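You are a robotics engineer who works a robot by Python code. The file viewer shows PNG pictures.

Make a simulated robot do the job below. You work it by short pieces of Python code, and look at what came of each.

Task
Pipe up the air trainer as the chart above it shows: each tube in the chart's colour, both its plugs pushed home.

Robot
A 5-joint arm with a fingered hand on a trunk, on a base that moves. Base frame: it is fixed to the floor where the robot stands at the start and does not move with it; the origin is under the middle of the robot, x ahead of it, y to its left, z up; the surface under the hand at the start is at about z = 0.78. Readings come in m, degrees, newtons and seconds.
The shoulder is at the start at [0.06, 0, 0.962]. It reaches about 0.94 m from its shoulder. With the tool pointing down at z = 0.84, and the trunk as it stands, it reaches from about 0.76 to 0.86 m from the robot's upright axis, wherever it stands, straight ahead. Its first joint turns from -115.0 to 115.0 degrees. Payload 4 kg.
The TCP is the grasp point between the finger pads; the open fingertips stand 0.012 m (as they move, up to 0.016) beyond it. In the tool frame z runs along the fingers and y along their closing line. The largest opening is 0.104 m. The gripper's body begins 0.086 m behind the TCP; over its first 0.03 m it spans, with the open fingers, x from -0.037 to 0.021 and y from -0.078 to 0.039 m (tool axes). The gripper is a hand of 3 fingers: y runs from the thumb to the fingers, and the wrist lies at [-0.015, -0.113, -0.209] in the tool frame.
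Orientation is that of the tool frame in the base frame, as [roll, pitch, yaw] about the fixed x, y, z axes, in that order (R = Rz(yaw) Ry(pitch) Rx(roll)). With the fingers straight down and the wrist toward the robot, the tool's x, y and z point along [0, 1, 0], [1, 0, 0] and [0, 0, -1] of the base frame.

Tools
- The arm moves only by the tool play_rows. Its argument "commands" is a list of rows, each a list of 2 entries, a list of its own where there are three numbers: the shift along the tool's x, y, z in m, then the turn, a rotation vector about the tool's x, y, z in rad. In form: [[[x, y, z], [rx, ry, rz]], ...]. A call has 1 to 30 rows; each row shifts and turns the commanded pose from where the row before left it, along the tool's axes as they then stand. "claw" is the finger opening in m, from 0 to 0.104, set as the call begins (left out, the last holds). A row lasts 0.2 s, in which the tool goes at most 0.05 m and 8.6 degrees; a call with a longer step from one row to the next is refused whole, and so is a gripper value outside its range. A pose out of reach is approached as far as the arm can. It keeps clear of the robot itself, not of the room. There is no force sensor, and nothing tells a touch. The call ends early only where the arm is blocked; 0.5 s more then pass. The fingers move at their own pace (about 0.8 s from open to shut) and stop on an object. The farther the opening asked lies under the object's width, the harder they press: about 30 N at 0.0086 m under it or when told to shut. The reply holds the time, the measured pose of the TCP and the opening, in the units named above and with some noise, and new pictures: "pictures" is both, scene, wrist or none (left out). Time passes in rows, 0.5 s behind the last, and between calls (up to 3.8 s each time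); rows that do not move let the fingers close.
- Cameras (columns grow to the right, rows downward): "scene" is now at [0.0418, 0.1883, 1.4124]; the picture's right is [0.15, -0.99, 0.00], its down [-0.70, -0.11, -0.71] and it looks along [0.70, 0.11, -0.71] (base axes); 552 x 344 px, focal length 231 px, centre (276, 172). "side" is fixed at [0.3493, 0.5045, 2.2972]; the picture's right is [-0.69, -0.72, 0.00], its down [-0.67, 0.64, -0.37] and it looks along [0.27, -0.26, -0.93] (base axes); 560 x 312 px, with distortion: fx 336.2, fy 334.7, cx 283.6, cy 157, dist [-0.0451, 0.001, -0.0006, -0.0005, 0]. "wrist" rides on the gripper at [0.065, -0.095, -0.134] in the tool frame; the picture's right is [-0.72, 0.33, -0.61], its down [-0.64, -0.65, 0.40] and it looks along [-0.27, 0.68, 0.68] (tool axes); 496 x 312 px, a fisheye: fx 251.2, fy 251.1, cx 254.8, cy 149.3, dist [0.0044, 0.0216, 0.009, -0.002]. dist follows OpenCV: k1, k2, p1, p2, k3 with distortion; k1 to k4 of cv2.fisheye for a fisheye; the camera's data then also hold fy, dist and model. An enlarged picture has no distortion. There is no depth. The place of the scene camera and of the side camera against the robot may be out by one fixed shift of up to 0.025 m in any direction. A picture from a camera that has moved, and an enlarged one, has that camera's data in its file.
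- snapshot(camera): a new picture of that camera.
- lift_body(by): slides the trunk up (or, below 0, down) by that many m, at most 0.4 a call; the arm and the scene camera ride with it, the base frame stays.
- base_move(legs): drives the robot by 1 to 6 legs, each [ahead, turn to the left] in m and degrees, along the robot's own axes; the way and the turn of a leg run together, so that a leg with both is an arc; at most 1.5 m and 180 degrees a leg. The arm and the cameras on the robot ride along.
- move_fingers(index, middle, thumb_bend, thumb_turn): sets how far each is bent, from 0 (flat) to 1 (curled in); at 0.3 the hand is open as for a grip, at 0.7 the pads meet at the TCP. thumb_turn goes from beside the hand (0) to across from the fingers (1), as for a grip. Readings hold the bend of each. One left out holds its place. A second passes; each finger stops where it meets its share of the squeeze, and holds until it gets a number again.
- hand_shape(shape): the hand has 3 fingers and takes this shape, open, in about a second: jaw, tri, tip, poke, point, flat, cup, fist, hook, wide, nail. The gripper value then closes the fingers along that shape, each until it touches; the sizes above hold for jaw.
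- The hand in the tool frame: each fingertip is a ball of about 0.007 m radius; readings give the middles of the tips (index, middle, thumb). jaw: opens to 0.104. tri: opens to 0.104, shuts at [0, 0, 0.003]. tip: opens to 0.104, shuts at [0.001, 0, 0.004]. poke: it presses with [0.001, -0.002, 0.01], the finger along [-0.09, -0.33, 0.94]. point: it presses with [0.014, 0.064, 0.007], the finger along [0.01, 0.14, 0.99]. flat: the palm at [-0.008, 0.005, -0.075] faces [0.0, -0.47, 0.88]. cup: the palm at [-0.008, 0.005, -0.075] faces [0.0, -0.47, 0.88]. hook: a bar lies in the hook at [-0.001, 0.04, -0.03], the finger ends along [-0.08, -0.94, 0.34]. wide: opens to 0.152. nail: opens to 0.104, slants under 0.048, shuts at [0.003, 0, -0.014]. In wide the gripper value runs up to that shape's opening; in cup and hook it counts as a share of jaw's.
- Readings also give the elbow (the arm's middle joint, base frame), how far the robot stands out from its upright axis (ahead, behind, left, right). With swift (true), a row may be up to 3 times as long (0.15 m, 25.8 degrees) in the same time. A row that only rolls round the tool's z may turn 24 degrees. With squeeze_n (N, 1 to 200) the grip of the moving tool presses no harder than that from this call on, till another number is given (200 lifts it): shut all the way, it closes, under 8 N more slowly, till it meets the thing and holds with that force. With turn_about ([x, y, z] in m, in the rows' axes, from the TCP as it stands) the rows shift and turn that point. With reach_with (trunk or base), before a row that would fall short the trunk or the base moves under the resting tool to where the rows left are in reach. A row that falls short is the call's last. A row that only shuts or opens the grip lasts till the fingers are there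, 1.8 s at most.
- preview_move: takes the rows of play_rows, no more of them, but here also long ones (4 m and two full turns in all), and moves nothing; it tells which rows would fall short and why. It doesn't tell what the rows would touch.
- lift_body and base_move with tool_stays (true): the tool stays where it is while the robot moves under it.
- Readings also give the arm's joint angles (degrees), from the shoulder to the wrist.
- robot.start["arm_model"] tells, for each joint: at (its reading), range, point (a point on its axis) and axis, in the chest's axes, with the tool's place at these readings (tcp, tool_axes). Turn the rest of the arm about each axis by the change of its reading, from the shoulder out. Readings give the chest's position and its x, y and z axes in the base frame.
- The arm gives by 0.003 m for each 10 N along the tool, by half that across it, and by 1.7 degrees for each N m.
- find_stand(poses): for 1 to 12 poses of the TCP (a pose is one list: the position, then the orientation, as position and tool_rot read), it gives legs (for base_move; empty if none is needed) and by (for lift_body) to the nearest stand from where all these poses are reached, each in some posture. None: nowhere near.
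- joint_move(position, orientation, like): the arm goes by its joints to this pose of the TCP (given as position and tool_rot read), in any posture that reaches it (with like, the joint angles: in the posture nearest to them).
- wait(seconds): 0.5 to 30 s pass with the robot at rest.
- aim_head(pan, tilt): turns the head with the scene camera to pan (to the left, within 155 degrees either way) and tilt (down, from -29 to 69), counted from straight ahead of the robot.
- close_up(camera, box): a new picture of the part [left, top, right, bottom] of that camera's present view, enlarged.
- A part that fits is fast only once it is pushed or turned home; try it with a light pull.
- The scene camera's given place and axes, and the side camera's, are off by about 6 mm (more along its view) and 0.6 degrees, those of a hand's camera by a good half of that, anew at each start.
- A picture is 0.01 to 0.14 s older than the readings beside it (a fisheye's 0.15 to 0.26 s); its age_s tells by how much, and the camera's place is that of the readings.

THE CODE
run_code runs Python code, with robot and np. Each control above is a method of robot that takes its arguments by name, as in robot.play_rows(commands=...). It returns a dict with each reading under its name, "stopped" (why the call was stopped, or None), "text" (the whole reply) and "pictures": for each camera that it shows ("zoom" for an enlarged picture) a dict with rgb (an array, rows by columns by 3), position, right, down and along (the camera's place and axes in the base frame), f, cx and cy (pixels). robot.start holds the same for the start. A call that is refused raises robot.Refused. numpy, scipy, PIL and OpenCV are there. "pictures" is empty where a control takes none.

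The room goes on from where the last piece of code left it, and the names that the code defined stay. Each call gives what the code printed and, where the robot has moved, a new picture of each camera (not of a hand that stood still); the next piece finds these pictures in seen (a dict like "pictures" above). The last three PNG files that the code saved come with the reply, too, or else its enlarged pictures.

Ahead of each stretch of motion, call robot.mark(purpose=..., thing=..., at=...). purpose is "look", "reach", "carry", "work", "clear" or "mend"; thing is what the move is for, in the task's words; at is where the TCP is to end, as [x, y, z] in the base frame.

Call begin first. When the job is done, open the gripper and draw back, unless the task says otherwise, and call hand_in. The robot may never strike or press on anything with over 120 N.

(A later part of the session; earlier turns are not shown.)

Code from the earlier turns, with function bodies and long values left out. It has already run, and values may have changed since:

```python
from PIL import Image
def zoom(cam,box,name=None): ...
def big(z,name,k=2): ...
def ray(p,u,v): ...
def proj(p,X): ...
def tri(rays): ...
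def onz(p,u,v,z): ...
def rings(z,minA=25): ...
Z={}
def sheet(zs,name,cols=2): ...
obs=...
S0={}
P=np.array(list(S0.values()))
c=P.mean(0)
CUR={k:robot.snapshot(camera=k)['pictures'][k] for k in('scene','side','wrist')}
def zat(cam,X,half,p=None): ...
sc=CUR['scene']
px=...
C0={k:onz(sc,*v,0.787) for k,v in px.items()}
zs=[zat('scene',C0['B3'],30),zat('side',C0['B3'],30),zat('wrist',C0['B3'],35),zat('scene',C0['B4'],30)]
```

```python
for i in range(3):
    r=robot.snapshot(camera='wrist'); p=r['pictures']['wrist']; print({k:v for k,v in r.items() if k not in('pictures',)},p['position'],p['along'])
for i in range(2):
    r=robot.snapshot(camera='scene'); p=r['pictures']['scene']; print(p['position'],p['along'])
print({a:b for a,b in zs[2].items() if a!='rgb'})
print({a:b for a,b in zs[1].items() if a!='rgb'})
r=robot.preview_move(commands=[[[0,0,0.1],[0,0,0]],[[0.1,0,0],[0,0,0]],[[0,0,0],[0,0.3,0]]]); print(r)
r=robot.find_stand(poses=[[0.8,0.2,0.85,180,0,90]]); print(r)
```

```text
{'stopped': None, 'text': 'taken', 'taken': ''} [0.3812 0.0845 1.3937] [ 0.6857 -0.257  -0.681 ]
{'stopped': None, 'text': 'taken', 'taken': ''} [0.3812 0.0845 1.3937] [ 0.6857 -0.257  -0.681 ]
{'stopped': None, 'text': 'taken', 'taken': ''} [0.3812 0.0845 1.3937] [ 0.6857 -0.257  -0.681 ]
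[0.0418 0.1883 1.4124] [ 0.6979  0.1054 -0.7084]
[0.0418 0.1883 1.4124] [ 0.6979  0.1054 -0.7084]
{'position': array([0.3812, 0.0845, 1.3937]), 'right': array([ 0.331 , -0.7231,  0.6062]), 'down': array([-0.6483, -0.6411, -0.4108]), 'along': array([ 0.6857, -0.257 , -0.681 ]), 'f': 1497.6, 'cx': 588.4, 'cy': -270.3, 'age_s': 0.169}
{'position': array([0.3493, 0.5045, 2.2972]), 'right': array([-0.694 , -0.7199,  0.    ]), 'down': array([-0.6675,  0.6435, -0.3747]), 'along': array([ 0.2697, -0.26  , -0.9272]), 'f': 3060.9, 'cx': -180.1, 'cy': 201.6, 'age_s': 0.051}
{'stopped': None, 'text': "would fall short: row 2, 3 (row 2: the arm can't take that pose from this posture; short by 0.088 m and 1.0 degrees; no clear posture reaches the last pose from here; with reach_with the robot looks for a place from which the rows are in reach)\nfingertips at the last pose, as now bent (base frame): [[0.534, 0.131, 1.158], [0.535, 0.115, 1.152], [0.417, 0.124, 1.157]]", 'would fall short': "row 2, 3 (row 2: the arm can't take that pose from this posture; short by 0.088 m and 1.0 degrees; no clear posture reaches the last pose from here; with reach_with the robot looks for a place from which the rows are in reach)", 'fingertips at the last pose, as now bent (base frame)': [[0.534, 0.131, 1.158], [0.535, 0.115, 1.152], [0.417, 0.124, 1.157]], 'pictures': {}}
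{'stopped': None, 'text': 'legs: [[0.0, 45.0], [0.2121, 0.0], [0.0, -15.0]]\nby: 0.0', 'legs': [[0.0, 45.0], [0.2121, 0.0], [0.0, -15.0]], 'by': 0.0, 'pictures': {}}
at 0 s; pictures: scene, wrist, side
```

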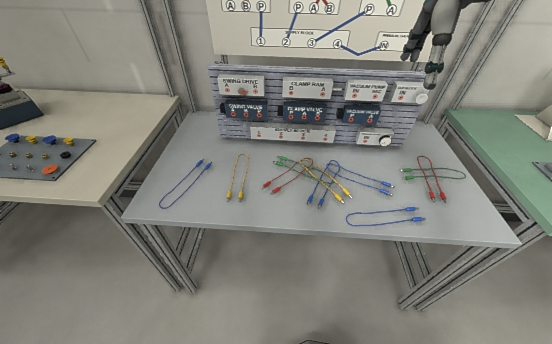

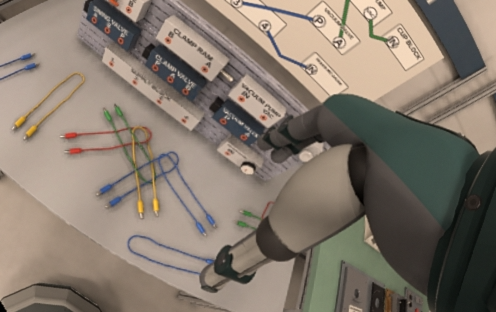

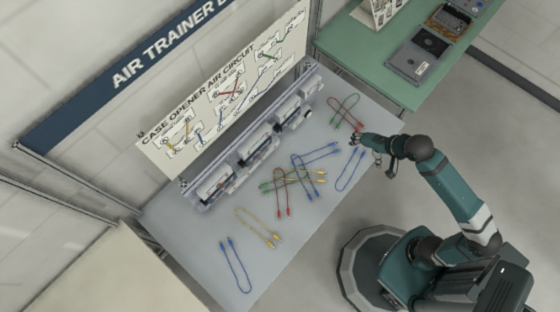

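```python
lib=r'''
import numpy as np, cv2
from scipy import ndimage as ndi
from scipy.spatial import ConvexHull
from scipy.optimize import least_squares
from scipy.spatial.transform import Rotation as Rot
def unit(v):
    v=np.array(v,float); return v/np.linalg.norm(v)
def pj(p,X):
    d=np.atleast_2d(X)-p['position']; z=d@p['along']
    return np.stack([p['cx']+p['f']*(d@p['right'])/z,p['cy']+p.get('fy',p['f'])*(d@p['down'])/z],1)
def cscore(rgb,col):
    a=ndi.gaussian_filter(rgb.astype(float),(0.7,0.7,0)); R,G,B=a[...,0],a[...,1],a[...,2]; s=R+G+B+30
    if col=='B': return (B-R)/s/0.17
    if col=='G': return (G-np.maximum(R,B))/s/0.10
    if col=='R': return (R-np.maximum(G,B))/s/0.27
    if col=='Y': return np.minimum((G-B)/s/0.17,(G/(R+1)-0.45)/0.12)
def basis(d):
    a=np.cross(d,[0,0,1.]) if abs(d[2])<0.9 else np.cross(d,[1.,0,0]); a=unit(a); return a,np.cross(d,a)
TH=np.linspace(0,2*np.pi,48,endpoint=False)
def circ(c,d,r):
    a,b=basis(d); return c+r*(np.outer(np.cos(TH),a)+np.outer(np.sin(TH),b))
def hull(p,F,d,D):
    R,Lb,Lc,r2=D[:4]
    q=pj(p,np.vstack([circ(F,d,R),circ(F-d*Lb,d,R),circ(F-d*(Lb+Lc),d,r2)]))
    return q[ConvexHull(q).vertices]
def sdist(h,pts):
    e=np.roll(h,-1,0)-h; n=np.stack([e[:,1],-e[:,0]],1); n/=np.linalg.norm(n,axis=1)[:,None]
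    return ((pts[:,None,:]-h[None])*n[None]).sum(2).max(1)
def edges(p,sc,F,d,D,w,occ=None):
    h=hull(p,F,d,D); e=np.roll(h,-1,0)-h; L=np.linalg.norm(e,axis=1); cs=np.r_[0,np.cumsum(L)]
    s=np.linspace(0,cs[-1],120,endpoint=False); i=np.searchsorted(cs,s,'right')-1
    q=h[i]+e[i]*((s-cs[i])/L[i])[:,None]; n=np.stack([e[i,1],-e[i,0]],1)/L[i][:,None]
    t=np.arange(-w,w+.01,.5); out=[]; H,W=sc.shape
    pin=pj(p,np.vstack([circ(F,d,0.0042),circ(F+d*0.014,d,0.0042)])); pin=pin[ConvexHull(pin).vertices]
    b=F-d*(D[1]+D[2]); tb=pj(p,np.vstack([circ(b,d,0.003),circ(b-d*0.01,d,0.004)])); tb=tb[ConvexHull(tb).vertices]
    v=unit(F-p['position'])@d
    ok=(sdist(tb,q)>0)&((sdist(pin,q)>0)|(v>0.3))
    if occ is not None: ok&=occ(q)
    for a,m in zip(q[ok],n[ok]):
        P=a+t[:,None]*m
        if P.min()<1 or P[:,0].max()>W-1 or P[:,1].max()>H-1: continue
        v=ndi.map_coordinates(sc,[P[:,1]-.5,P[:,0]-.5],order=1)
        k=np.nonzero((v[:-1]>=1)&(v[1:]<1))[0]
        if len(k)==0: continue
        k=k[np.argmin(abs(t[k]))]; out.append(a+m*(t[k]+.5*(v[k]-1)/(v[k]-v[k+1])))
    return np.array(out).reshape(-1,2)
def blobs(p,col,dist):
    sc=cscore(p['rgb'],col); k=max(3,int(0.008*p['f']/dist))
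    m=ndi.binary_fill_holes(sc>1) if False else (sc>1)
    m=cv2.morphologyEx(m.astype(np.uint8),cv2.MORPH_CLOSE,np.ones((3,3),np.uint8))
    o=cv2.morphologyEx(m,cv2.MORPH_OPEN,cv2.getStructuringElement(cv2.MORPH_ELLIPSE,(k,k)))
    lab,n=ndi.label(o); out=[]
    for i in range(1,n+1):
        yy,xx=np.nonzero(lab==i); out.append(np.stack([xx+.5,yy+.5],1))
    return out
'''
open('lib1.py','w').write(lib); exec(lib)
D=[0.007,0.027,0.008,0.004]
def dyaw(y): return np.array([np.cos(y),np.sin(y),0.])
def table_plugs(p,col,near,yaw0,zt=0.787,rad=0.05,D=D):
    dist=np.linalg.norm(near-p['position']); sc=cscore(p['rgb'],col); out=[]
    for b in blobs(p,col,dist):
        c=onz(p,*b.mean(0),zt)
        if np.linalg.norm(c-near)>rad or len(b)<0.00018*(p['f']/dist)**2: continue
        x=np.r_[(c+dyaw(yaw0)*0.015)[:2],yaw0]
        for w in(0.007,0.004,0.002,0.002):
            E=edges(p,sc,np.r_[x[:2],zt],dyaw(x[2]),D,w*p['f']/dist)
            if len(E)<10: break
            s=least_squares(lambda x:sdist(hull(p,np.r_[x[:2],zt],dyaw(x[2]),D),E),x,loss='soft_l1',x_scale=[.001,.001,.05]); x=s.x
        else: out.append((np.r_[x[:2],zt],x[2],E,np.std(s.fun),np.mean(s.fun)))
    return out
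yaw0={'B1':-10,'Y1':185,'R1':135,'G1':75,'B2':160,'Y2':225,'B3':-110,'B4':-75,'G2':95,'R2':190}
PO={}
for k in C0:
    for cam,half in(('scene',30),('side',30),('wrist',35)):
        u,v=proj(CUR[cam],C0[k])
        if not(5<u<490 and 5<v<307): continue
        z=zat(cam,C0[k],half)
        res=table_plugs(z,k[0],C0[k],np.radians(yaw0[k]))
        PO[k,cam]=(z,res)
        for F,y,E,sd,mn in res: print(k,cam,F,round(np.degrees(y),1),len(E),round(sd,2),round(mn,2))
```

```text
B1 scene [0.6731 0.5867 0.787 ] -11.1 95 1.26 -1.26
B1 scene [0.6615 0.5474 0.787 ] -11.1 96 1.37 -1.35
B1 side [0.6754 0.5282 0.787 ] -16.0 82 0.7 -1.01
B1 side [0.6864 0.5668 0.787 ] -16.3 82 0.71 -1.02
B1 wrist [0.6868 0.5746 0.787 ] -21.1 50 0.54 -0.16
B1 wrist [0.6755 0.5364 0.787 ] -20.4 51 0.47 -0.18
Y1 scene [0.503  0.4239 0.787 ] 186.3 78 1.12 -1.55
Y1 scene [0.5073 0.383  0.787 ] 187.1 78 1.1 -1.54
Y1 side [0.5181 0.3689 0.787 ] 186.3 79 0.78 -1.15
Y1 side [0.5135 0.4087 0.787 ] 186.8 79 0.76 -1.16
Y1 wrist [0.5138 0.4213 0.787 ] 183.9 53 0.77 -0.33
Y1 wrist [0.5184 0.3807 0.787 ] 185.2 73 0.88 -1.01
R1 scene [0.5745 0.3169 0.787 ] 142.3 78 1.32 -1.97
R1 scene [0.5539 0.2797 0.787 ] 138.9 77 1.34 -1.88
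R1 side [0.5645 0.2662 0.787 ] 140.2 76 1.13 -1.75
R1 side [0.5851 0.3033 0.787 ] 143.1 75 1.15 -1.7
R1 wrist [0.5862 0.3148 0.787 ] 142.7 80 0.86 -1.36
R1 wrist [0.5656 0.2778 0.787 ] 140.1 80 0.86 -1.37
G1 scene [0.7441 0.282  0.787 ] 76.2 81 0.86 -1.09
G1 scene [0.7115 0.2933 0.787 ] 70.4 82 0.8 -1.1
G1 side [0.7562 0.2669 0.787 ] 71.8 82 0.68 -0.89
G1 side [0.7231 0.2793 0.787 ] 69.9 81 0.6 -0.83
G1 wrist [0.7524 0.2749 0.787 ] 81.8 77 1.27 -0.81
G1 wrist [0.7218 0.2858 0.787 ] 63.5 78 1.26 -0.83
B2 scene [0.529  0.1516 0.787 ] 161.3 78 1.06 -1.48
B2 scene [0.5194 0.1147 0.787 ] 161.7 78 1.15 -1.63
B2 side [0.5326 0.1023 0.787 ] 161.4 82 0.71 -1.03
B2 side [0.5419 0.139  0.787 ] 161.4 81 0.74 -1.04
B2 wrist [0.5416 0.1521 0.787 ] 160.9 77 1.1 -1.72
B2 wrist [0.5323 0.1154 0.787 ] 161.2 78 1.12 -1.76
Y2 scene [0.5821 0.0107 0.787 ] 215.6 83 0.95 -1.4
Y2 scene [0.5528 0.0387 0.787 ] 218.4 82 0.94 -1.38
Y2 side [ 0.5941 -0.0034  0.787 ] 218.4 82 0.75 -1.06
Y2 side [0.5657 0.0256 0.787 ] 219.7 82 0.68 -0.99
Y2 wrist [0.5955 0.0108 0.787 ] 219.0 79 0.82 -1.25
Y2 wrist [0.5665 0.0391 0.787 ] 219.9 78 0.92 -1.34
B3 scene [ 0.6489 -0.1425  0.787 ] -112.1 82 0.91 -1.39
B3 scene [ 0.6109 -0.1279  0.787 ] -113.3 82 0.88 -1.38
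B3 side [ 0.6644 -0.1562  0.787 ] -112.6 82 0.63 -0.88
B3 side [ 0.6257 -0.1412  0.787 ] -113.9 82 0.59 -0.8
B3 wrist [ 0.6641 -0.1417  0.787 ] -112.6 78 1.14 -1.78
B3 wrist [ 0.626 -0.127  0.787] -113.8 78 1.14 -1.76
B4 scene [ 0.5579 -0.1952  0.787 ] -69.8 90 1.62 -1.44
B4 scene [ 0.5192 -0.2057  0.787 ] -70.1 90 1.67 -1.46
B4 side [ 0.5728 -0.2093  0.787 ] -72.7 93 0.94 -1.24
B4 side [ 0.5336 -0.2199  0.787 ] -75.2 97 0.9 -1.38
B4 wrist [ 0.5725 -0.2011  0.787 ] -80.1 40 1.12 -0.55
G2 scene [ 0.7392 -0.2006  0.787 ] 105.8 80 0.87 -1.3
G2 scene [ 0.6983 -0.1983  0.787 ] 106.6 82 0.95 -1.31
G2 side [ 0.757  -0.2168  0.787 ] 105.6 80 0.67 -0.97
G2 side [ 0.7151 -0.214   0.787 ] 107.2 80 0.64 -0.91
G2 wrist [ 0.7563 -0.1993  0.787 ] 105.1 77 1.06 -1.51
G2 wrist [ 0.7144 -0.1969  0.787 ] 107.5 77 1.02 -1.51
R2 scene [ 0.6141 -0.2701  0.787 ] 178.4 49 1.65 -0.62
R2 scene [ 0.6165 -0.3076  0.787 ] 182.7 57 1.99 -1.24
R2 side [ 0.6334 -0.3254  0.787 ] 186.7 64 1.46 -0.93
R2 side [ 0.6324 -0.2915  0.787 ] 193.7 54 1.4 -0.57
at 0 s; pictures: 068_zoom.png, 069_zoom.png, 070_zoom.png
```

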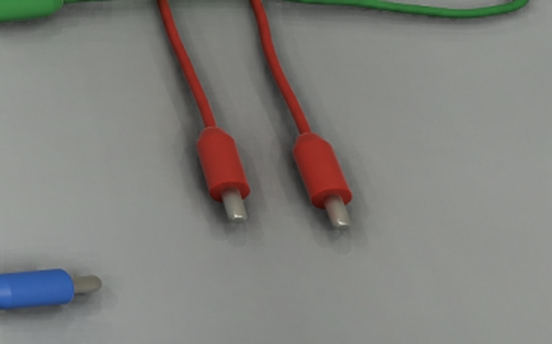

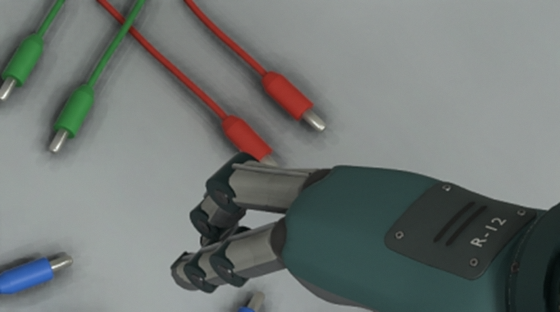

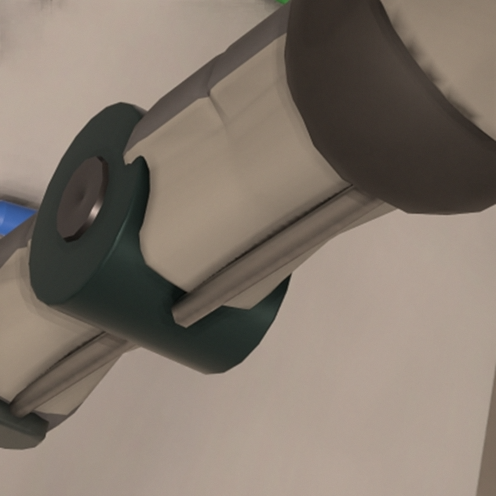

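```python
for (k,cam),(z,res) in PO.items():
    if k in('B3','Y2','G2','B2') :
        for F,y,E,sd,mn in res:
            f=lambda x:sdist(hull(z,np.r_[x[:2],0.787],dyaw(x[2]),x[3:]),E)
            s=least_squares(f,np.r_[F[:2],y,0.0065,0.026,0.008,0.004],x_scale=[.001,.001,.05,.001,.001,.001,.001],loss='soft_l1')
            print(k,cam,s.x[3:]*1000,np.std(s.fun).round(2))
z=PO['B3','wrist'][0]
im=cv2.resize(z['rgb'],None,fx=2,fy=2,interpolation=cv2.INTER_CUBIC)
for F,y,E,sd,mn in PO['B3','wrist'][1]:
    for e in E: cv2.circle(im,tuple((e*2).astype(int)),1,(255,0,0),-1)
    for s in(0,0.014,0.016): cv2.circle(im,tuple((pj(z,F+dyaw(y)*s)[0]*2).astype(int)),2,(0,255,0),-1)
Image.fromarray(im).save('a.png')
```

```text
B2 scene [ 6.2293 48.5057  5.9723  3.3987] 0.35
B2 scene [ 6.1917 24.4433  5.8691  3.5161] 0.25
B2 side [  6.2879 122.2803   6.0667   3.8304] 0.22
B2 side [ 6.3103 23.2771  6.1021  3.8949] 0.09
B2 wrist [ 5.926  24.5882  5.5428  3.5635] 0.07
B2 wrist [ 5.8986 25.1353  5.3122  3.7014] 0.16
Y2 scene [ 6.2705 35.5118  5.8104  4.1067] 0.33
Y2 scene [  6.2897 113.4272   5.905    3.9234] 0.33
Y2 side [ 6.2758 23.5302  6.2663  3.7526] 0.14
Y2 side [ 6.3246 23.4578  6.2585  3.7857] 0.17
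Y2 wrist [  6.2981 114.2635   5.9139   3.9459] 0.12
Y2 wrist [ 6.3065 68.4097  5.8569  3.9557] 0.24
B3 scene [ 6.2338 43.0339  5.9839  3.8564] 0.16
B3 scene [ 6.2631 40.444   6.1203  3.9125] 0.14
B3 side [ 6.3534 23.549   5.8103  4.1183] 0.11
B3 side [ 6.4155 23.6556  5.8086  3.9484] 0.14
B3 wrist [ 5.9569 95.671   5.5419  3.778 ] 0.18
B3 wrist [ 6.0286 53.9374  5.7863  3.7541] 0.24
G2 scene [  6.2359 599.1157  14.1187   0.1674] 0.2
G2 scene [ 6.2849 23.9832  5.8375  3.835 ] 0.09
G2 side [ 6.2719 24.0382  5.6198  3.9393] 0.12
G2 side [ 6.2998 76.7194  5.4962  3.9216] 0.19
G2 wrist [ 6.0548 23.6784  5.5412  3.7991] 0.13
G2 wrist [  6.085  127.4056   5.6265   3.7212] 0.25
at 0 s; pictures: a.png
```

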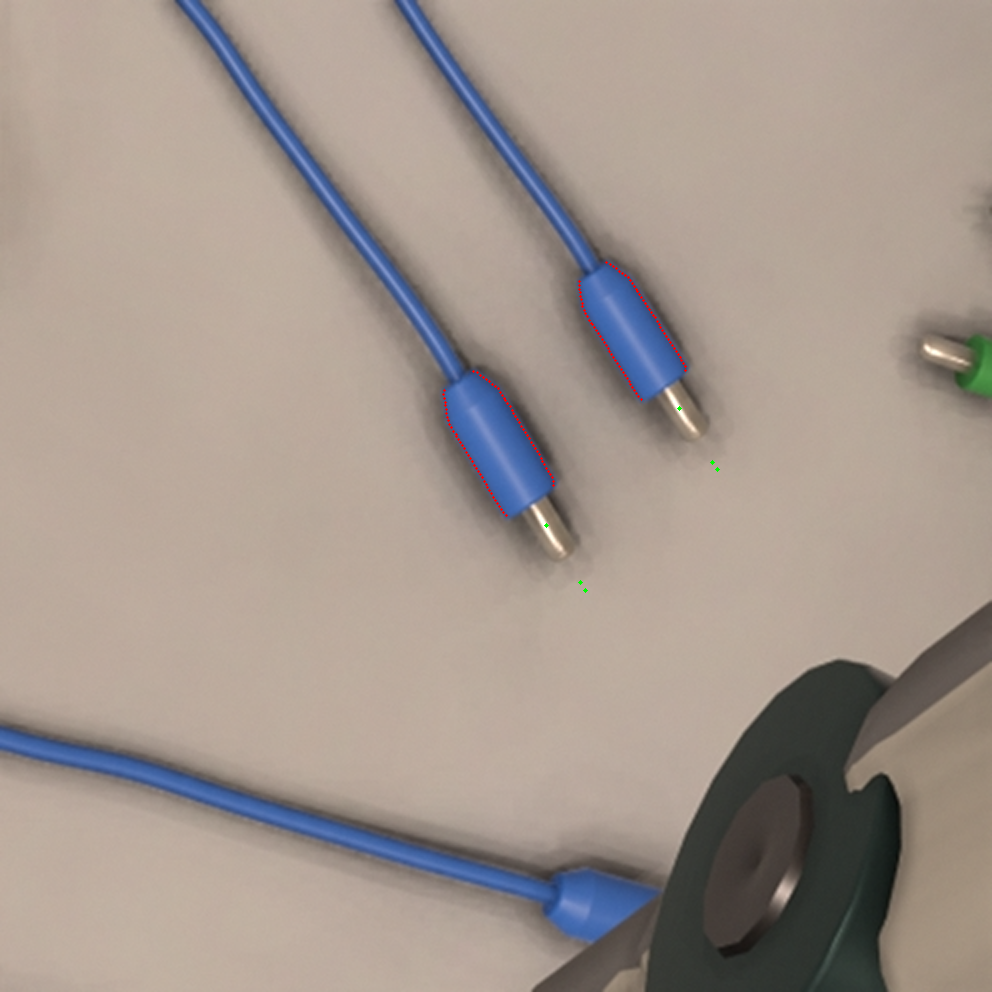

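```python
D=[0.0061,0.0238,0.0058,0.0038]
yaw0.update({'B1':-16,'R1':141,'G1':71,'Y2':218,'B3':-113,'G2':106,'R2':187})
PO2={}
for (k,cam),(z,res) in PO.items():
    PO2[k,cam]=(z,table_plugs(z,k[0],C0[k],np.radians(yaw0[k]),D=D))
# observations of points: name, camera, picture, pixel
OBS=[]
for k,l in obs.items():
    for n,u,v in l: OBS.append((k,{'s':'scene','d':'side','w':'wrist'}[n[0]],Z[n],np.array([u,v]),1.5 if n[0]=='d' else 0.4))
PL0={}
for k in C0:
    ref=sorted(PO2[k,'scene'][1],key=lambda r:r[0]@dyaw(np.radians(yaw0[k]+90)))
    for cam in('scene','side','wrist'):
        if (k,cam) not in PO2: continue
        z,res=PO2[k,cam]
        if len(res)!=2: continue
        res=sorted(res,key=lambda r:r[0]@dyaw(np.radians(yaw0[k]+90)))
        for j,(F,y,E,sd,mn) in enumerate(res):
            print(k,j,cam,F,round(np.degrees(y),1),len(E),round(sd,2),round(mn,2))
            if sd<0.6:
                nm=k+'ab'[j]; M=F-dyaw(y)*0.015; OBS.append((nm,cam,z,pj(z,M)[0],0.7)); 
                if cam!='wrist': PL0[nm]=(M,y)
```

```text
B1 0 scene [0.6617 0.5464 0.787 ] -16.6 109 0.24 0.45
B1 1 scene [0.6733 0.5857 0.787 ] -16.7 109 0.23 0.53
B1 0 side [0.6702 0.5297 0.787 ] -16.0 97 0.16 0.51
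B1 1 side [0.6813 0.5683 0.787 ] -16.2 97 0.16 0.51
B1 0 wrist [0.6705 0.5406 0.787 ] -15.9 99 0.19 -0.43
B1 1 wrist [0.6816 0.579  0.787 ] -16.3 98 0.21 -0.43
Y1 0 scene [0.5087 0.4244 0.787 ] 186.7 94 0.26 0.36
Y1 1 scene [0.5129 0.3838 0.787 ] 186.7 94 0.29 0.36
Y1 0 side [0.5194 0.4095 0.787 ] 186.5 99 0.22 0.22
Y1 1 side [0.5239 0.3695 0.787 ] 186.4 98 0.19 0.21
Y1 0 wrist [0.5199 0.4205 0.787 ] 186.6 96 0.25 0.13
Y1 1 wrist [0.5245 0.3806 0.787 ] 186.8 96 0.27 0.22
R1 0 scene [0.5795 0.3128 0.787 ] 142.8 96 0.2 -0.44
R1 1 scene [0.5584 0.2751 0.787 ] 140.1 96 0.19 -0.36
R1 0 side [0.5903 0.2993 0.787 ] 143.3 96 0.49 -0.63
R1 1 side [0.57   0.2616 0.787 ] 140.2 97 0.19 -0.67
R1 0 wrist [0.5911 0.3109 0.787 ] 143.0 102 0.16 -0.15
R1 1 wrist [0.5704 0.2737 0.787 ] 140.1 102 0.17 -0.15
G1 0 scene [0.743  0.2763 0.787 ] 75.6 97 0.26 0.41
G1 1 scene [0.7097 0.2885 0.787 ] 70.7 110 0.23 0.53
G1 0 side [0.7546 0.2618 0.787 ] 71.6 98 0.18 0.51
G1 1 side [0.7211 0.2742 0.787 ] 70.0 98 0.19 0.54
G1 0 wrist [0.7542 0.2749 0.787 ] 72.9 111 0.32 -0.19
G1 1 wrist [0.7208 0.2868 0.787 ] 70.7 110 0.23 0.01
B2 0 scene [0.5345 0.1498 0.787 ] 161.3 95 0.27 0.36
B2 1 scene [0.5249 0.1129 0.787 ] 161.7 93 0.27 0.28
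B2 0 side [0.5473 0.1373 0.787 ] 161.2 98 0.18 0.32
B2 1 side [0.5379 0.1005 0.787 ] 161.5 98 0.16 0.32
B2 0 wrist [0.5484 0.1495 0.787 ] 161.3 100 0.3 -0.54
B2 1 wrist [0.5384 0.1131 0.787 ] 161.6 101 0.38 -0.52
Y2 0 scene [0.5571 0.042  0.787 ] 218.5 98 0.11 0.53
Y2 1 scene [0.5863 0.0138 0.787 ] 215.4 98 0.26 0.57
Y2 0 side [0.5699 0.0292 0.787 ] 219.5 98 0.25 0.37
Y2 1 side [0.5985 0.0002 0.787 ] 218.2 98 0.22 0.27
Y2 0 wrist [0.5709 0.0428 0.787 ] 220.0 97 0.24 0.44
Y2 1 wrist [0.5998 0.0144 0.787 ] 218.8 97 0.16 0.42
B3 0 scene [ 0.6128 -0.1228  0.787 ] -113.9 99 0.13 0.41
B3 1 scene [ 0.6507 -0.1373  0.787 ] -112.7 99 0.12 0.33
B3 0 side [ 0.6278 -0.1363  0.787 ] -114.0 98 0.18 0.55
B3 1 side [ 0.6664 -0.1512  0.787 ] -112.7 98 0.17 0.44
B3 0 wrist [ 0.6285 -0.1215  0.787 ] -113.7 97 0.21 -0.23
B3 1 wrist [ 0.6665 -0.1361  0.787 ] -112.5 97 0.16 -0.34
B4 0 scene [ 0.5186 -0.2066  0.787 ] -75.6 110 0.19 0.4
B4 1 scene [ 0.5573 -0.196   0.787 ] -75.6 110 0.16 0.31
B4 0 side [ 0.5336 -0.2201  0.787 ] -75.2 110 0.2 0.47
B4 1 side [ 0.5725 -0.2098  0.787 ] -75.3 110 0.19 0.39
G2 0 scene [ 0.7408 -0.2061  0.787 ] 105.6 97 0.13 0.33
G2 1 scene [ 0.6997 -0.2037  0.787 ] 107.1 97 0.12 0.43
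G2 0 side [ 0.7586 -0.2221  0.787 ] 105.3 97 0.14 0.3
G2 1 side [ 0.7168 -0.2192  0.787 ] 106.9 96 0.12 0.37
G2 0 wrist [ 0.7577 -0.2054  0.787 ] 105.9 95 0.14 -0.13
G2 1 wrist [ 0.7163 -0.2028  0.787 ] 107.5 96 0.14 -0.03
R2 0 scene [ 0.6124 -0.2706  0.787 ] 174.5 91 0.41 -0.76
R2 1 scene [ 0.6148 -0.3077  0.787 ] 177.4 93 0.32 -0.63
R2 0 side [ 0.6288 -0.2858  0.787 ] 173.3 79 0.68 -0.5
R2 1 side [ 0.6321 -0.3237  0.787 ] 176.9 97 0.28 -0.59
at 0 s; pictures: none, as the robot has not moved
```

```python
CAL={'scene':np.zeros(9),'side':np.zeros(9),'wrist':np.zeros(9)}
def fix(p,cam,cal=None):
    c=(cal or CAL)[cam]; M=np.stack([p['right'],p['down'],p['along']],1)
    u,_,vt=np.linalg.svd(M); M=u@vt
    M2=M@Rot.from_rotvec(c[:3]).as_matrix(); q=dict(p)
    q['position']=p['position']+M@c[3:6]+c[6:9]; q['right'],q['down'],q['along']=M2.T; q['cam']=cam; q['raw']=p
    return q
SIG={'scene':np.r_[[.008]*3,.005,.005,.008,[.012]*3],'side':np.r_[[.008]*3,.005,.005,.008,[.012]*3],'wrist':np.r_[[.004]*3,.002,.002,.004,[1e-5]*3]}
names=list(S0)+list(PL0); X0=np.array([S0[k] if k in S0 else PL0[k][0] for k in names])
OB=[o for o in OBS if o[0] in names]
def unpack(x): return {c:x[9*i:9*i+9] for i,c in enumerate(('scene','side','wrist'))},x[27],x[28:].reshape(-1,3)
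def resid(x):
    cal,zt,X=unpack(x); r=[cal[c]/SIG[c] for c in cal]; cache={}
    for k,cam,z,uv,s in OB:
        if id(z) not in cache: cache[id(z)]=fix(z,cam,cal)
        r.append((pj(cache[id(z)],X[names.index(k)])[0]-uv)/s)
    r.append((X[len(S0):,2]-zt)/0.0003); r.append([(zt-0.786)/0.005])
    for row in(range(0,7),range(7,15),range(15,20)):
        zz=X[list(row),2]; r.append((zz-zz.mean())/0.0003)
    return np.concatenate(r)
s=least_squares(resid,np.r_[np.zeros(27),0.786,X0.ravel()],x_scale=0.001,loss='soft_l1')
CAL,zt,X=unpack(s.x); print(CAL,zt,np.std(s.fun))
SK={k:X[i] for i,k in enumerate(names) if k in S0}; PL={k:(X[i],PL0[k][1]) for i,k in enumerate(names) if k in PL0}
for k in SK: print(k,SK[k])
for k in PL: print(k,PL[k][0],np.degrees(PL[k][1]).round(1))
P=np.array(list(SK.values())); c=P.mean(0); print(c,np.linalg.svd(P-c)[2],np.linalg.svd(P-c)[1])
scf=fix(CUR['scene'],'scene')
for uv in[(123,218),(522,244),(190,113),(432,125),(103,203),(180,97),(0,199),(447,110),(530,203)]: print(uv,onz(scf,*uv,0.78))
for uv in[(193,293),(403,309)]: print(uv,onz(scf,*uv,0))
```

```text
{'scene': array([ 0.0033,  0.0078, -0.0084, -0.0006, -0.0003,  0.0047,  0.0088,  0.0046, -0.0058]), 'side': array([-0.0082,  0.0006, -0.0021, -0.0012, -0.0004,  0.0008,  0.008 ,  0.0033, -0.001 ]), 'wrist': array([-0.0017, -0.0003, -0.0014,  0.0002,  0.0003, -0.0016, -0.    , -0.    ,  0.    ])} 0.7856342835363617 0.42635195453489866
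SDA [0.8067 0.4784 1.0278]
SDB [0.8149 0.3782 1.0278]
CRB [0.8251 0.2528 1.0278]
CRA [0.8342 0.1426 1.0277]
VPI [0.8431 0.0327 1.0277]
VPV [ 0.8487 -0.0372  1.0278]
CUP [ 0.8556 -0.1241  1.0278]
SVA [0.807  0.4686 0.9323]
SVB [0.8112 0.4184 0.9323]
SVP [0.8153 0.3683 0.9323]
CVP [0.8252 0.2479 0.9323]
CVA [0.8294 0.1978 0.9322]
CVB [0.8335 0.1477 0.9322]
VVP [0.8437 0.0228 0.9323]
VVA [ 0.8495 -0.0472  0.9323]
S1 [0.8147 0.3734 0.8367]
S2 [0.8222 0.2832 0.8366]
S3 [0.8295 0.1929 0.8366]
S4 [0.837  0.1027 0.8366]
PG [ 0.8503 -0.0572  0.8366]
B1a [0.6543 0.5451 0.7856] -16.0
B1b [0.6654 0.5837 0.7856] -16.2
Y1a [0.533  0.4225 0.7856] 186.5
Y1b [0.5376 0.3826 0.7856] 186.4
R1a [0.6013 0.3019 0.7856] 143.3
R1b [0.5803 0.264  0.7856] 140.2
G1a [0.7483 0.2603 0.7858] 71.6
G1b [0.7144 0.2725 0.7857] 70.0
B2a [0.5607 0.1444 0.7855] 161.2
B2b [0.5511 0.1079 0.7856] 161.5
Y2a [0.5808 0.0515 0.7858] 219.5
Y2b [0.6098 0.0227 0.7859] 218.2
B3a [ 0.6331 -0.1092  0.7856] -114.0
B3b [ 0.671  -0.1236  0.7856] -112.7
B4a [ 0.5295 -0.1922  0.7857] -75.2
B4b [ 0.5682 -0.1817  0.7856] -75.3
G2a [ 0.7609 -0.2216  0.7856] 105.3
G2b [ 0.7198 -0.2189  0.7856] 106.9
R2a [ 0.6431 -0.2731  0.7856] 174.5
R2b [ 0.6461 -0.3098  0.7856] 176.9
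[0.8298 0.1921 0.9418] [[-0.0816  0.9963 -0.0266]
 [ 0.0003 -0.0267 -0.9996]
 [ 0.9967  0.0816 -0.0019]] [0.8165 0.3277 0.0005]
(123, 218) [0.3919 0.7267 0.78  ]
(522, 244) [ 0.4928 -0.4815  0.78  ]
(190, 113) [1.0238 0.7773 0.78  ]
(432, 125) [ 1.1166 -0.4211  0.78  ]
(103, 203) [0.4355 0.8279 0.78  ]
(180, 97) [1.176  0.9019 0.78  ]
(0, 199) [0.3963 1.1776 0.78  ]
(447, 110) [ 1.282  -0.5476  0.78  ]
(530, 203) [ 0.6649 -0.6006  0.78  ]
(193, 293) [0.4204 0.705  0.    ]
(403, 309) [ 0.518  -0.4494  0.    ]
at 0 s; pictures: none, as the robot has not moved
```

```python
AM=robot.start['arm_model']; JI=[0,1,3,5,6]
q0=np.radians(np.array(AM['at'])[JI]); PT=np.array(AM['point'])[JI]; AX=np.array([unit(a) for a in np.array(AM['axis'])[JI]]); QR=np.radians(np.array(AM['range'])[JI])
R0=np.array(AM['tool_axes']); print(R0)
R0=Rot.from_matrix(R0.T).as_matrix(); p0=np.array(AM['tcp'])
def Rz(a): return Rot.from_rotvec([0,0,a]).as_matrix()
def rv(v): return Rot.from_rotvec(v).as_matrix()
def fk(q,B,full=False):
    R=np.eye(3);t=np.zeros(3);pts=[]
    for i in range(5):
        pts.append(R@PT[i]+t); Ri=rv(AX[i]*(q[i]-q0[i])); t=t+R@(PT[i]-Ri@PT[i]); R=R@Ri
    Rb=Rz(B[3]); p=Rb@(R@p0+t)+B[:3]; Rt=Rb@R@R0
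    return (p,Rt,np.array(pts)@Rb.T+B[:3]) if full else (p,Rt)
rT=R0.T@AX[4]; wT=R0.T@(PT[3]-p0); print(rT,wT,np.cross(R0.T@(PT[4]-p0)-wT,rT))
def RofE(e): return Rot.from_euler('xyz',e,degrees=True).as_matrix()
def EofR(R): return Rot.from_matrix(R).as_euler('xyz',degrees=True)
ST=robot.start
def state(r=None):
    r=r or ST; ax=np.array(r['chest axes'])
    B=np.r_[r['chest position'],np.arctan2(ax[0][1],ax[0][0])]
    return np.array(r['position']),RofE(r['tool_rot']),np.radians(np.array(r['joint angles'])[JI]),B
p,R,q,B=state(); pf,Rf=fk(q,B); print(p,pf,np.degrees(Rot.from_matrix(R.T@Rf).as_rotvec()))
def row(p1,R1,p2,R2): return [list(map(float,R1.T@(p2-p1))),list(map(float,Rot.from_matrix(R1.T@R2).as_rotvec()))]
for dq in[[0,0,0,0,0],[20,0,0,0,0],[20,30,-10,-10,60],[-20,40,-10,-30,-90]]:
    p2,R2=fk(q+np.radians(dq),B)
    for off in(-4,-2,-1,-.5,0,.5,1,2,4):
        r=robot.preview_move(commands=[row(pf,Rf,p2,Rz(np.radians(off))@R2)])
        print(dq,off,r['text'].split('\n')[0][:150])
```

```text
[[-0.006   0.9999  0.0086]
 [ 1.      0.006  -0.0002]
 [-0.0002  0.0086 -1.    ]]
[0.     0.6018 0.7986] [-0.0151 -0.1134 -0.2092] [-0.     -0.0001  0.    ]
[0.4761 0.0224 1.258 ] [0.4759 0.0241 1.2591] [ 0.0996 -0.0142  0.039 ]
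[0, 0, 0, 0, 0] -4 would fall short: row 1 (row 1: the arm can't take that pose from this posture; short by 0.001 m and 3.0 degrees; no clear posture reaches the last po
[0, 0, 0, 0, 0] -2 every row is in reach
[0, 0, 0, 0, 0] -1 every row is in reach
[0, 0, 0, 0, 0] -0.5 every row is in reach
[0, 0, 0, 0, 0] 0 every row is in reach
[0, 0, 0, 0, 0] 0.5 every row is in reach
[0, 0, 0, 0, 0] 1 every row is in reach
[0, 0, 0, 0, 0] 2 every row is in reach
[0, 0, 0, 0, 0] 4 would fall short: row 1 (row 1: the arm can't take that pose from this posture; short by 0.001 m and 3.0 degrees; no clear posture reaches the last po
[20, 0, 0, 0, 0] -4 would fall short: row 1 (row 1: the arm can't take that pose from this posture; short by 0.047 m and 9.0 degrees; no clear posture reaches the last po
[20, 0, 0, 0, 0] -2 every row is in reach
[20, 0, 0, 0, 0] -1 every row is in reach
[20, 0, 0, 0, 0] -0.5 every row is in reach
[20, 0, 0, 0, 0] 0 every row is in reach
[20, 0, 0, 0, 0] 0.5 every row is in reach
[20, 0, 0, 0, 0] 1 every row is in reach
[20, 0, 0, 0, 0] 2 every row is in reach
[20, 0, 0, 0, 0] 4 would fall short: row 1 (row 1: the arm can't take that pose from this posture; short by 0.062 m and 6.0 degrees; no clear posture reaches the last po
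[20, 30, -10, -10, 60] -4 every row is in reach
[20, 30, -10, -10, 60] -2 every row is in reach
[20, 30, -10, -10, 60] -1 every row is in reach
[20, 30, -10, -10, 60] -0.5 every row is in reach
[20, 30, -10, -10, 60] 0 every row is in reach
[20, 30, -10, -10, 60] 0.5 every row is in reach
[20, 30, -10, -10, 60] 1 every row is in reach
[20, 30, -10, -10, 60] 2 every row is in reach
[20, 30, -10, -10, 60] 4 every row is in reach
[-20, 40, -10, -30, -90] -4 would fall short: row 1 (row 1: the arm can't take that pose from this posture; short by 0.34 m and 89.0 degrees; no clear posture reaches the last po
[-20, 40, -10, -30, -90] -2 would fall short: row 1 (row 1: the arm can't take that pose from this posture; short by 0.323 m and 86.0 degrees; no clear posture reaches the last p
[-20, 40, -10, -30, -90] -1 would fall short: row 1 (row 1: the arm can't take that pose from this posture; short by 0.313 m and 84.0 degrees; another posture of the arm reaches 
[-20, 40, -10, -30, -90] -0.5 would fall short: row 1 (row 1: the arm can't take that pose from this posture; short by 0.304 m and 81.0 degrees; another posture of the arm reaches 
[-20, 40, -10, -30, -90] 0 would fall short: row 1 (row 1: the arm can't take that pose from this posture; short by 0.294 m and 80.0 degrees; another posture of the arm reaches 
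[-20, 40, -10, -30, -90] 0.5 would fall short: row 1 (row 1: the arm can't take that pose from this posture; short by 0.275 m and 74.0 degrees; another posture of the arm reaches 
[-20, 40, -10, -30, -90] 1 every row is in reach
[-20, 40, -10, -30, -90] 2 every row is in reach
[-20, 40, -10, -30, -90] 4 every row is in reach
at 0 s; pictures: scene, wrist, side
```

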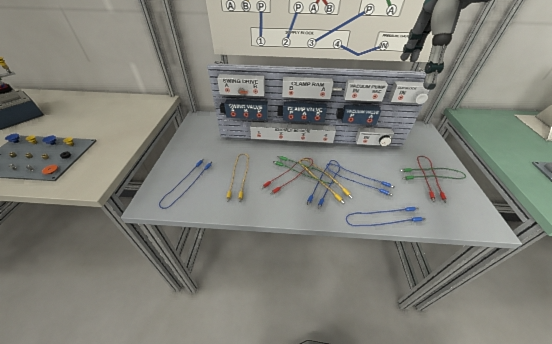

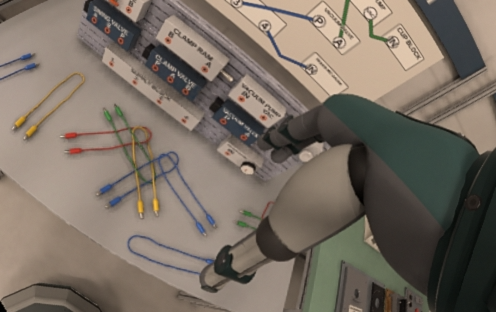

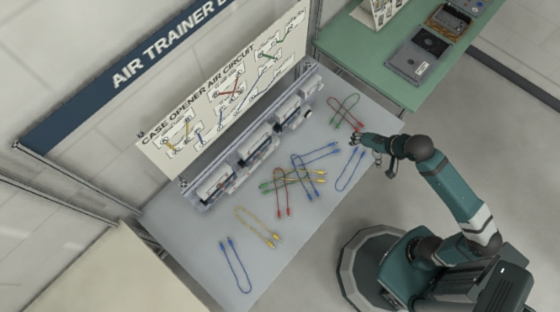

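```python
big(zoom('side',[310,150,560,312]),'a.png')
big(zoom('scene',[80,180,552,344]),'b.png')
sdf=fix(CUR['side'],'side')
for uv,z in[((338,272),0.1),((338,272),0.0),((345,245),0.1),((365,227),0.1),((383,265),0.4),((383,265),0.6),((383,265),0.78)]: print(uv,z,onz(sdf,*uv,z))
```

```text
(338, 272) 0.1 [0.1894 0.1971 0.1   ]
(338, 272) 0.0 [0.1817 0.1829 0.    ]
(345, 245) 0.1 [0.2713 0.0436 0.1   ]
(365, 227) 0.1 [ 0.2584 -0.1355  0.1   ]
(383, 265) 0.4 [0.0664 0.0375 0.4   ]
(383, 265) 0.6 [0.0973 0.0872 0.6   ]
(383, 265) 0.78 [0.125  0.1319 0.78  ]
at 0 s; pictures: a.png, b.png
```

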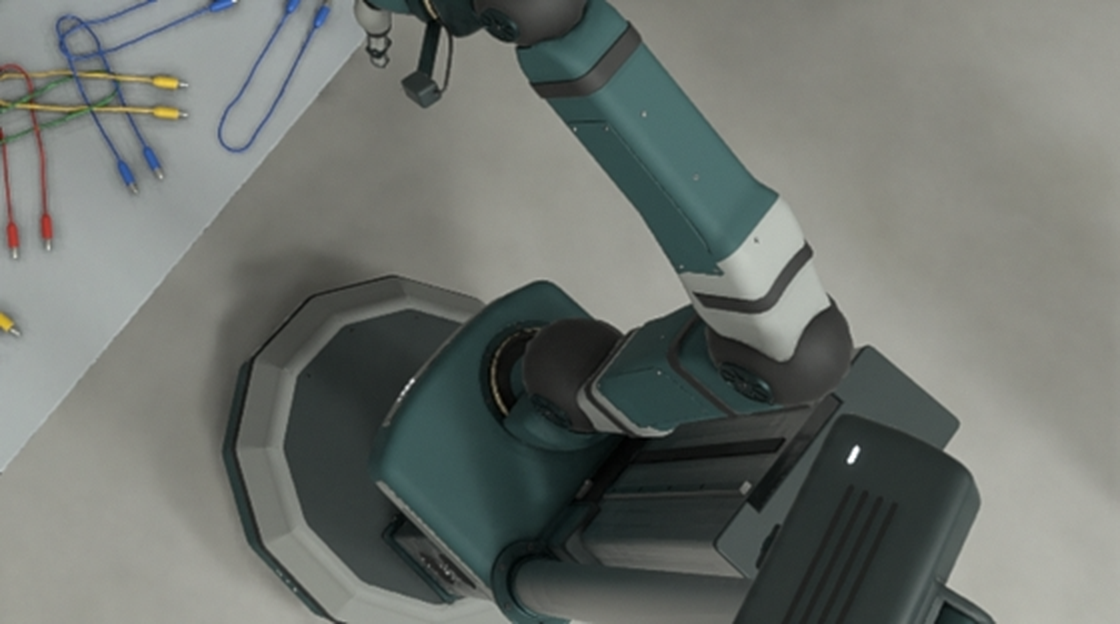

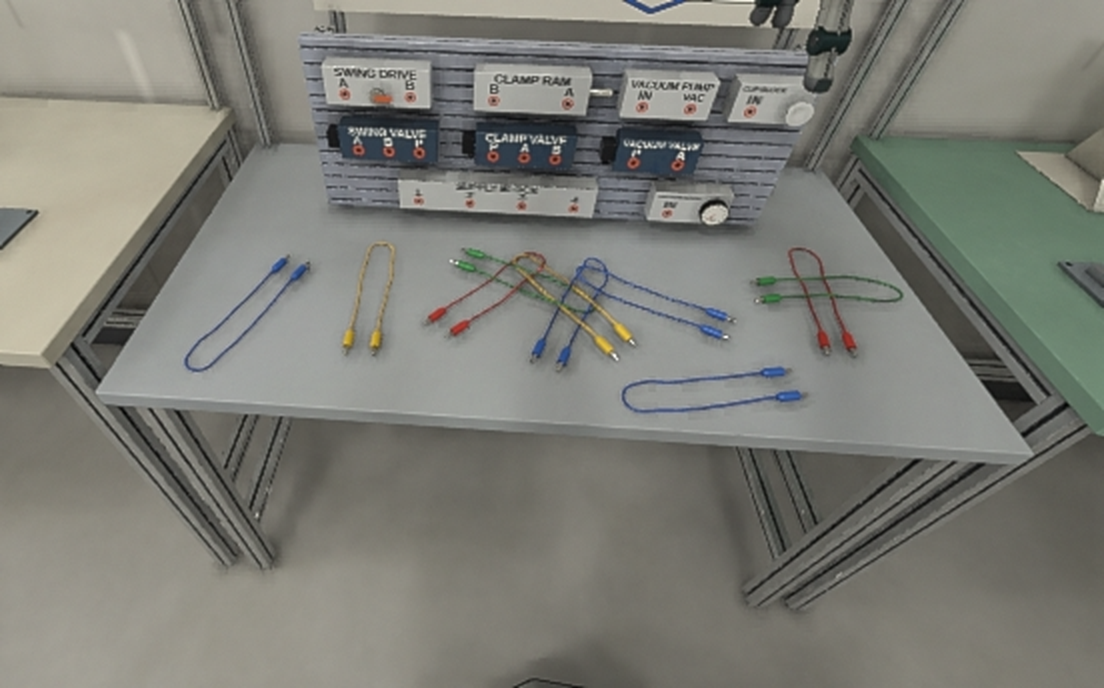

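```python
K=np.array([0,0,1.]); N=unit([0.9967,0.0816,0]); LV=np.cross(K,N); ZT=0.7796
L1,L2=0.3415,0.3566
def wrap(a): return (a+np.pi)%(2*np.pi)-np.pi
def ik(p,R,B):
    Rb=Rz(B[3]); W=Rb.T@(p+R@wT-B[:3])-[0.06,0,0]; Rc=Rb.T@R; r=Rc@rT
    psi=np.arctan2(W[1],W[0]); f=np.array([np.cos(psi),np.sin(psi),0]); l=np.array([-f[1],f[0],0])
    err=np.arcsin(r@l); h=np.hypot(W[0],W[1]); dd=np.hypot(h,W[2])
    c=(dd*dd-L1*L1-L2*L2)/(2*L1*L2); far=max(0,dd-(L1+L2)); g=np.arccos(np.clip(c,-1,1))
    t2=np.arctan2(h,W[2])-np.arctan2(L2*np.sin(g),L1+L2*np.cos(g))
    q2=t2-np.radians(6.29); q4=g+np.radians(12.33); q6=wrap(np.arctan2(r@f,r[2])-q2-q4)
    xt=Rc[:,0]; q7=np.arctan2(np.cross(l,xt)@r,l@xt)
    return np.array([-psi,q2,q4,q6,q7]),err,far
p,R,q,B=state()
for dq in[[0,0,0,0,0],[20,30,-10,-10,60],[-20,40,-10,-30,-90]]:
    qq=q+np.radians(dq); print(np.degrees(qq),np.degrees(ik(*fk(qq,B),B)[0]),ik(*fk(qq,B),B)[1:])
def graspR(d,opt,a,phi=0,dl=0):
    d=unit(d); s=unit(np.cross(K,d)); dn=-np.cross(d,s)
    z=d*np.sin(a)+dn*np.cos(a); y=s if opt=='A' else -s
    R=np.stack([np.cross(y,z),y,z],1)
    return rv(-dn*dl)@rv(d*phi)@R
CP=np.array([0.001,0,0.004]); SG=0.016
def lim_cost(q,far):
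    m=np.degrees(np.minimum(q-QR[:,0],QR[:,1]-q)); m[2]=min(m[2],np.degrees(q[2])-24)
    return 1e3*far+np.sum(np.maximum(0,12-m)**2)/30+(100 if m.min()<2 else 0)
def best_grasp(M,yaw,B,opts='AB',a0=42):
    d=dyaw(yaw); out=[]
    for opt in opts:
        def f(x):
            R=graspR(d,opt,*np.radians(x)); p=M-d*(SG-0.015)-R@CP; q,e,far=ik(p,R,B)
            return [np.degrees(e)*20,(x[0]-a0)/7,x[1]/4,x[2]/7]
        s=least_squares(f,[a0,0,0],max_nfev=15); R=graspR(d,opt,*np.radians(s.x)); p=M-d*(SG-0.015)-R@CP; q,e,far=ik(p,R,B)
        out.append((2*s.cost+lim_cost(q,far),opt,s.x,p,R,q))
    return min(out,key=lambda o:o[0])
for bx,by in[(0,0),(0.12,0.0),(0.15,-0.2),(0.15,0.15),(0.12,0.3),(0.08,0.5)]:
    print('base',bx,by)
    for k in PL:
        if k[2]=='b': continue
        o=min([best_grasp(*PL[k],np.array([bx,by,0.963+h,0])) +(h,) for h in(0,0.15,0.3)],key=lambda o:o[0])
        if o[0]<12: print('  ',k,round(o[0],1),o[1],o[2].round(0),np.degrees(o[5]).round(0),o[6])
```

```text
[-1.  -8.5 77.1 74.5  0.8] [-0.9746 -8.5099 77.125  74.4827  0.7824] (np.float64(0.0003698117823171256), 0)
[19.  21.5 67.1 64.5 60.8] [19.0085 21.4764 67.1512 64.4723 60.794 ] (np.float64(0.00017218855618201755), 0)
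[-21.   31.5  67.1  44.5 -89.2] [-20.9974  31.4746  67.1379  44.4834 -89.1996] (np.float64(0.00012597803560968535), 0)
base 0 0
   B1a 1.9 A [37.  1.  8.] [-44.  60.  58.  10. -50.] 0
   G1a 0.5 B [40. -1. -4.] [-18.  47.  88.  -8.  53.] 0
   B4a 0.7 A [39.  1.  5.] [ 20.  21. 134. -27. -53.] 0
base 0.12 0.0
   B1a 4.4 A [33.  2. 11.] [-50.  46.  84.  -0. -46.] 0
   R1a 10.2 A [32.  2. 15.] [-34.  86.  31. 112. 135.] 0.15
   G1a 0.1 B [41. -0. -2.] [-21.  35. 115. -22.  55.] 0
   B2a 2.4 A [ 46.  -1. -10.] [-17.  69.  71.  95. 119.] 0.15
   Y2a 7.7 B [49.  3. 17.] [ -13.   76.   63.   98. -115.] 0.15
   B3a 9.3 B [ 29.  -2. -17.] [   9.   75.   56.   97. -139.] 0.15
   B4a 0.0 A [41.  0.  1.] [ 26.  78. 126. -78. -56.] 0.3
base 0.15 -0.2
   G1a 3.0 B [47.  2. 11.] [-37.  44.  98. -18.  62.] 0
   B2a 2.8 A [37.  1.  9.] [-42.  80.  44. 107. 130.] 0.15
   B3a 0.0 B [42. -0. -0.] [ -18.   77.   58.   99. -124.] 0.15
   B4a 11.9 A [25.  3. 16.] [ -3.  78. 135. -80. -36.] 0.3
base 0.15 0.15
   B1a 1.8 A [37.  1.  7.] [-44.  30. 116. -18. -50.] 0
   Y1a 5.3 A [ 48.  -2. -15.] [-37.  72.  65.  99. 117.] 0.15
   R1a 0.6 A [39.  1.  5.] [-18.  68.  71.  93. 127.] 0.15
   G1a 3.5 B [ 35.  -2. -10.] [ -7.  26. 128. -24.  47.] 0
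   Y2a 0.0 B [42.  0.  0.] [   9.   51.   83.  100. -124.] 0
   B4a 4.4 A [ 48.  -2. -13.] [ 44.  78. 117. -71. -64.] 0.3
base 0.12 0.3
   B1a 0.1 A [43. -0. -2.] [-30.  24. 130. -29. -57.] 0
   R1a 3.5 A [ 47.  -2. -12.] [  3.  72.  66.  98. 118.] 0.15
   Y2a 4.5 B [ 34.  -2. -12.] [  27.   79.   48.  102. -133.] 0.15
   B3a 8.2 A [29.  2. 15.] [ 41.  32. 110. -10. -41.] 0
   B4a 9.9 A [ 50.  -3. -20.] [ 52.  32. 119. -28. -66.] 0
base 0.08 0.5
   B1a 9.3 A [ 50.  -3. -19.] [ -8.  52. 128. -56. -66.] 0.15
   B3a 3.5 A [34.  2. 10.] [ 50.  56.  66.   8. -47.] 0
at 0 s; pictures: none, as the robot has not moved
```

```python
LOG=[]
def upd(r,show=True):
    global ST
    if 'position' in r: ST=r; LOG.append({k:v for k,v in r.items() if k not in('pictures','text')})
    if show: print('t',r['clock'],'stop',r['stopped'],'p',r['position'],'rot',r['tool_rot'],'w',r['grip_width'],'q',np.array(r['joint angles'])[JI],'tips',r['fingertips'],'bend',r['bend'])
    return r
def mark(purpose,thing,at): robot.mark(purpose=purpose,thing=thing,at=[round(float(v),4) for v in at])
p,R,q,B=state()
g=best_grasp(*PL['B4b'],B); print(g)
mark('reach','plug of a blue tube',g[3])
r=upd(robot.hand_shape(shape='tip')); print(r['text'])
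big(zoom('scene',[385,0,495,95]),'a.png')
```

```text
(np.float64(1.2249593124161438), 'A', array([37.673 ,  1.0934,  6.1349]), array([ 0.5672, -0.1792,  0.7894]), array([[-0.2706,  0.9345,  0.2315],
       [ 0.7439,  0.3556, -0.5658],
       [-0.611 ,  0.0191, -0.7914]]), array([ 0.3082,  0.4249,  2.2238, -0.4085, -0.8934]))
t 0.9 stop None p [0.4761, 0.0224, 1.258] rot [180.0, -0.5, 90.4] w 0.0985 q [-1.  -8.5 77.1 74.5  0.8] tips [[0.0019, 0.0579, 0.0039], [-0.0094, -0.0036, -0.041], [0.0006, -0.0592, 0.0023]] bend [0.31, 0.9, 0.3, 0.97]
clock: 0.9
position: [0.4761, 0.0224, 1.258]
tool_rot: [180.0, -0.5, 90.4]
grip_width: 0.0985
shape: tip
bend: [0.31, 0.9, 0.3, 0.97]
fingertips: [[0.0019, 0.0579, 0.0039], [-0.0094, -0.0036, -0.041], [0.0006, -0.0592, 0.0023]]
joint angles: [-1.0, -8.5, 0.0, 77.1, 0.0, 74.5, 0.8]
elbow: [0.0461, 0.0024, 1.3031]
trunk travel left (down, up): [-0.475, 0.515]
robot x, y, heading: [-0.0025, 0.0002, -0.1]
stands out: [0.543, 0.286, 0.326, 0.326]
chest position: [-0.0003, 0.0013, 0.9629]
chest axes: [[1.0, 0.0, 0.0], [0.0, 1.0, -0.0001], [0.0, 0.0001, 1.0]]
head pan, tilt: [8.6, 45.1]
at 1 s; pictures: scene, wrist, side, a.png
```

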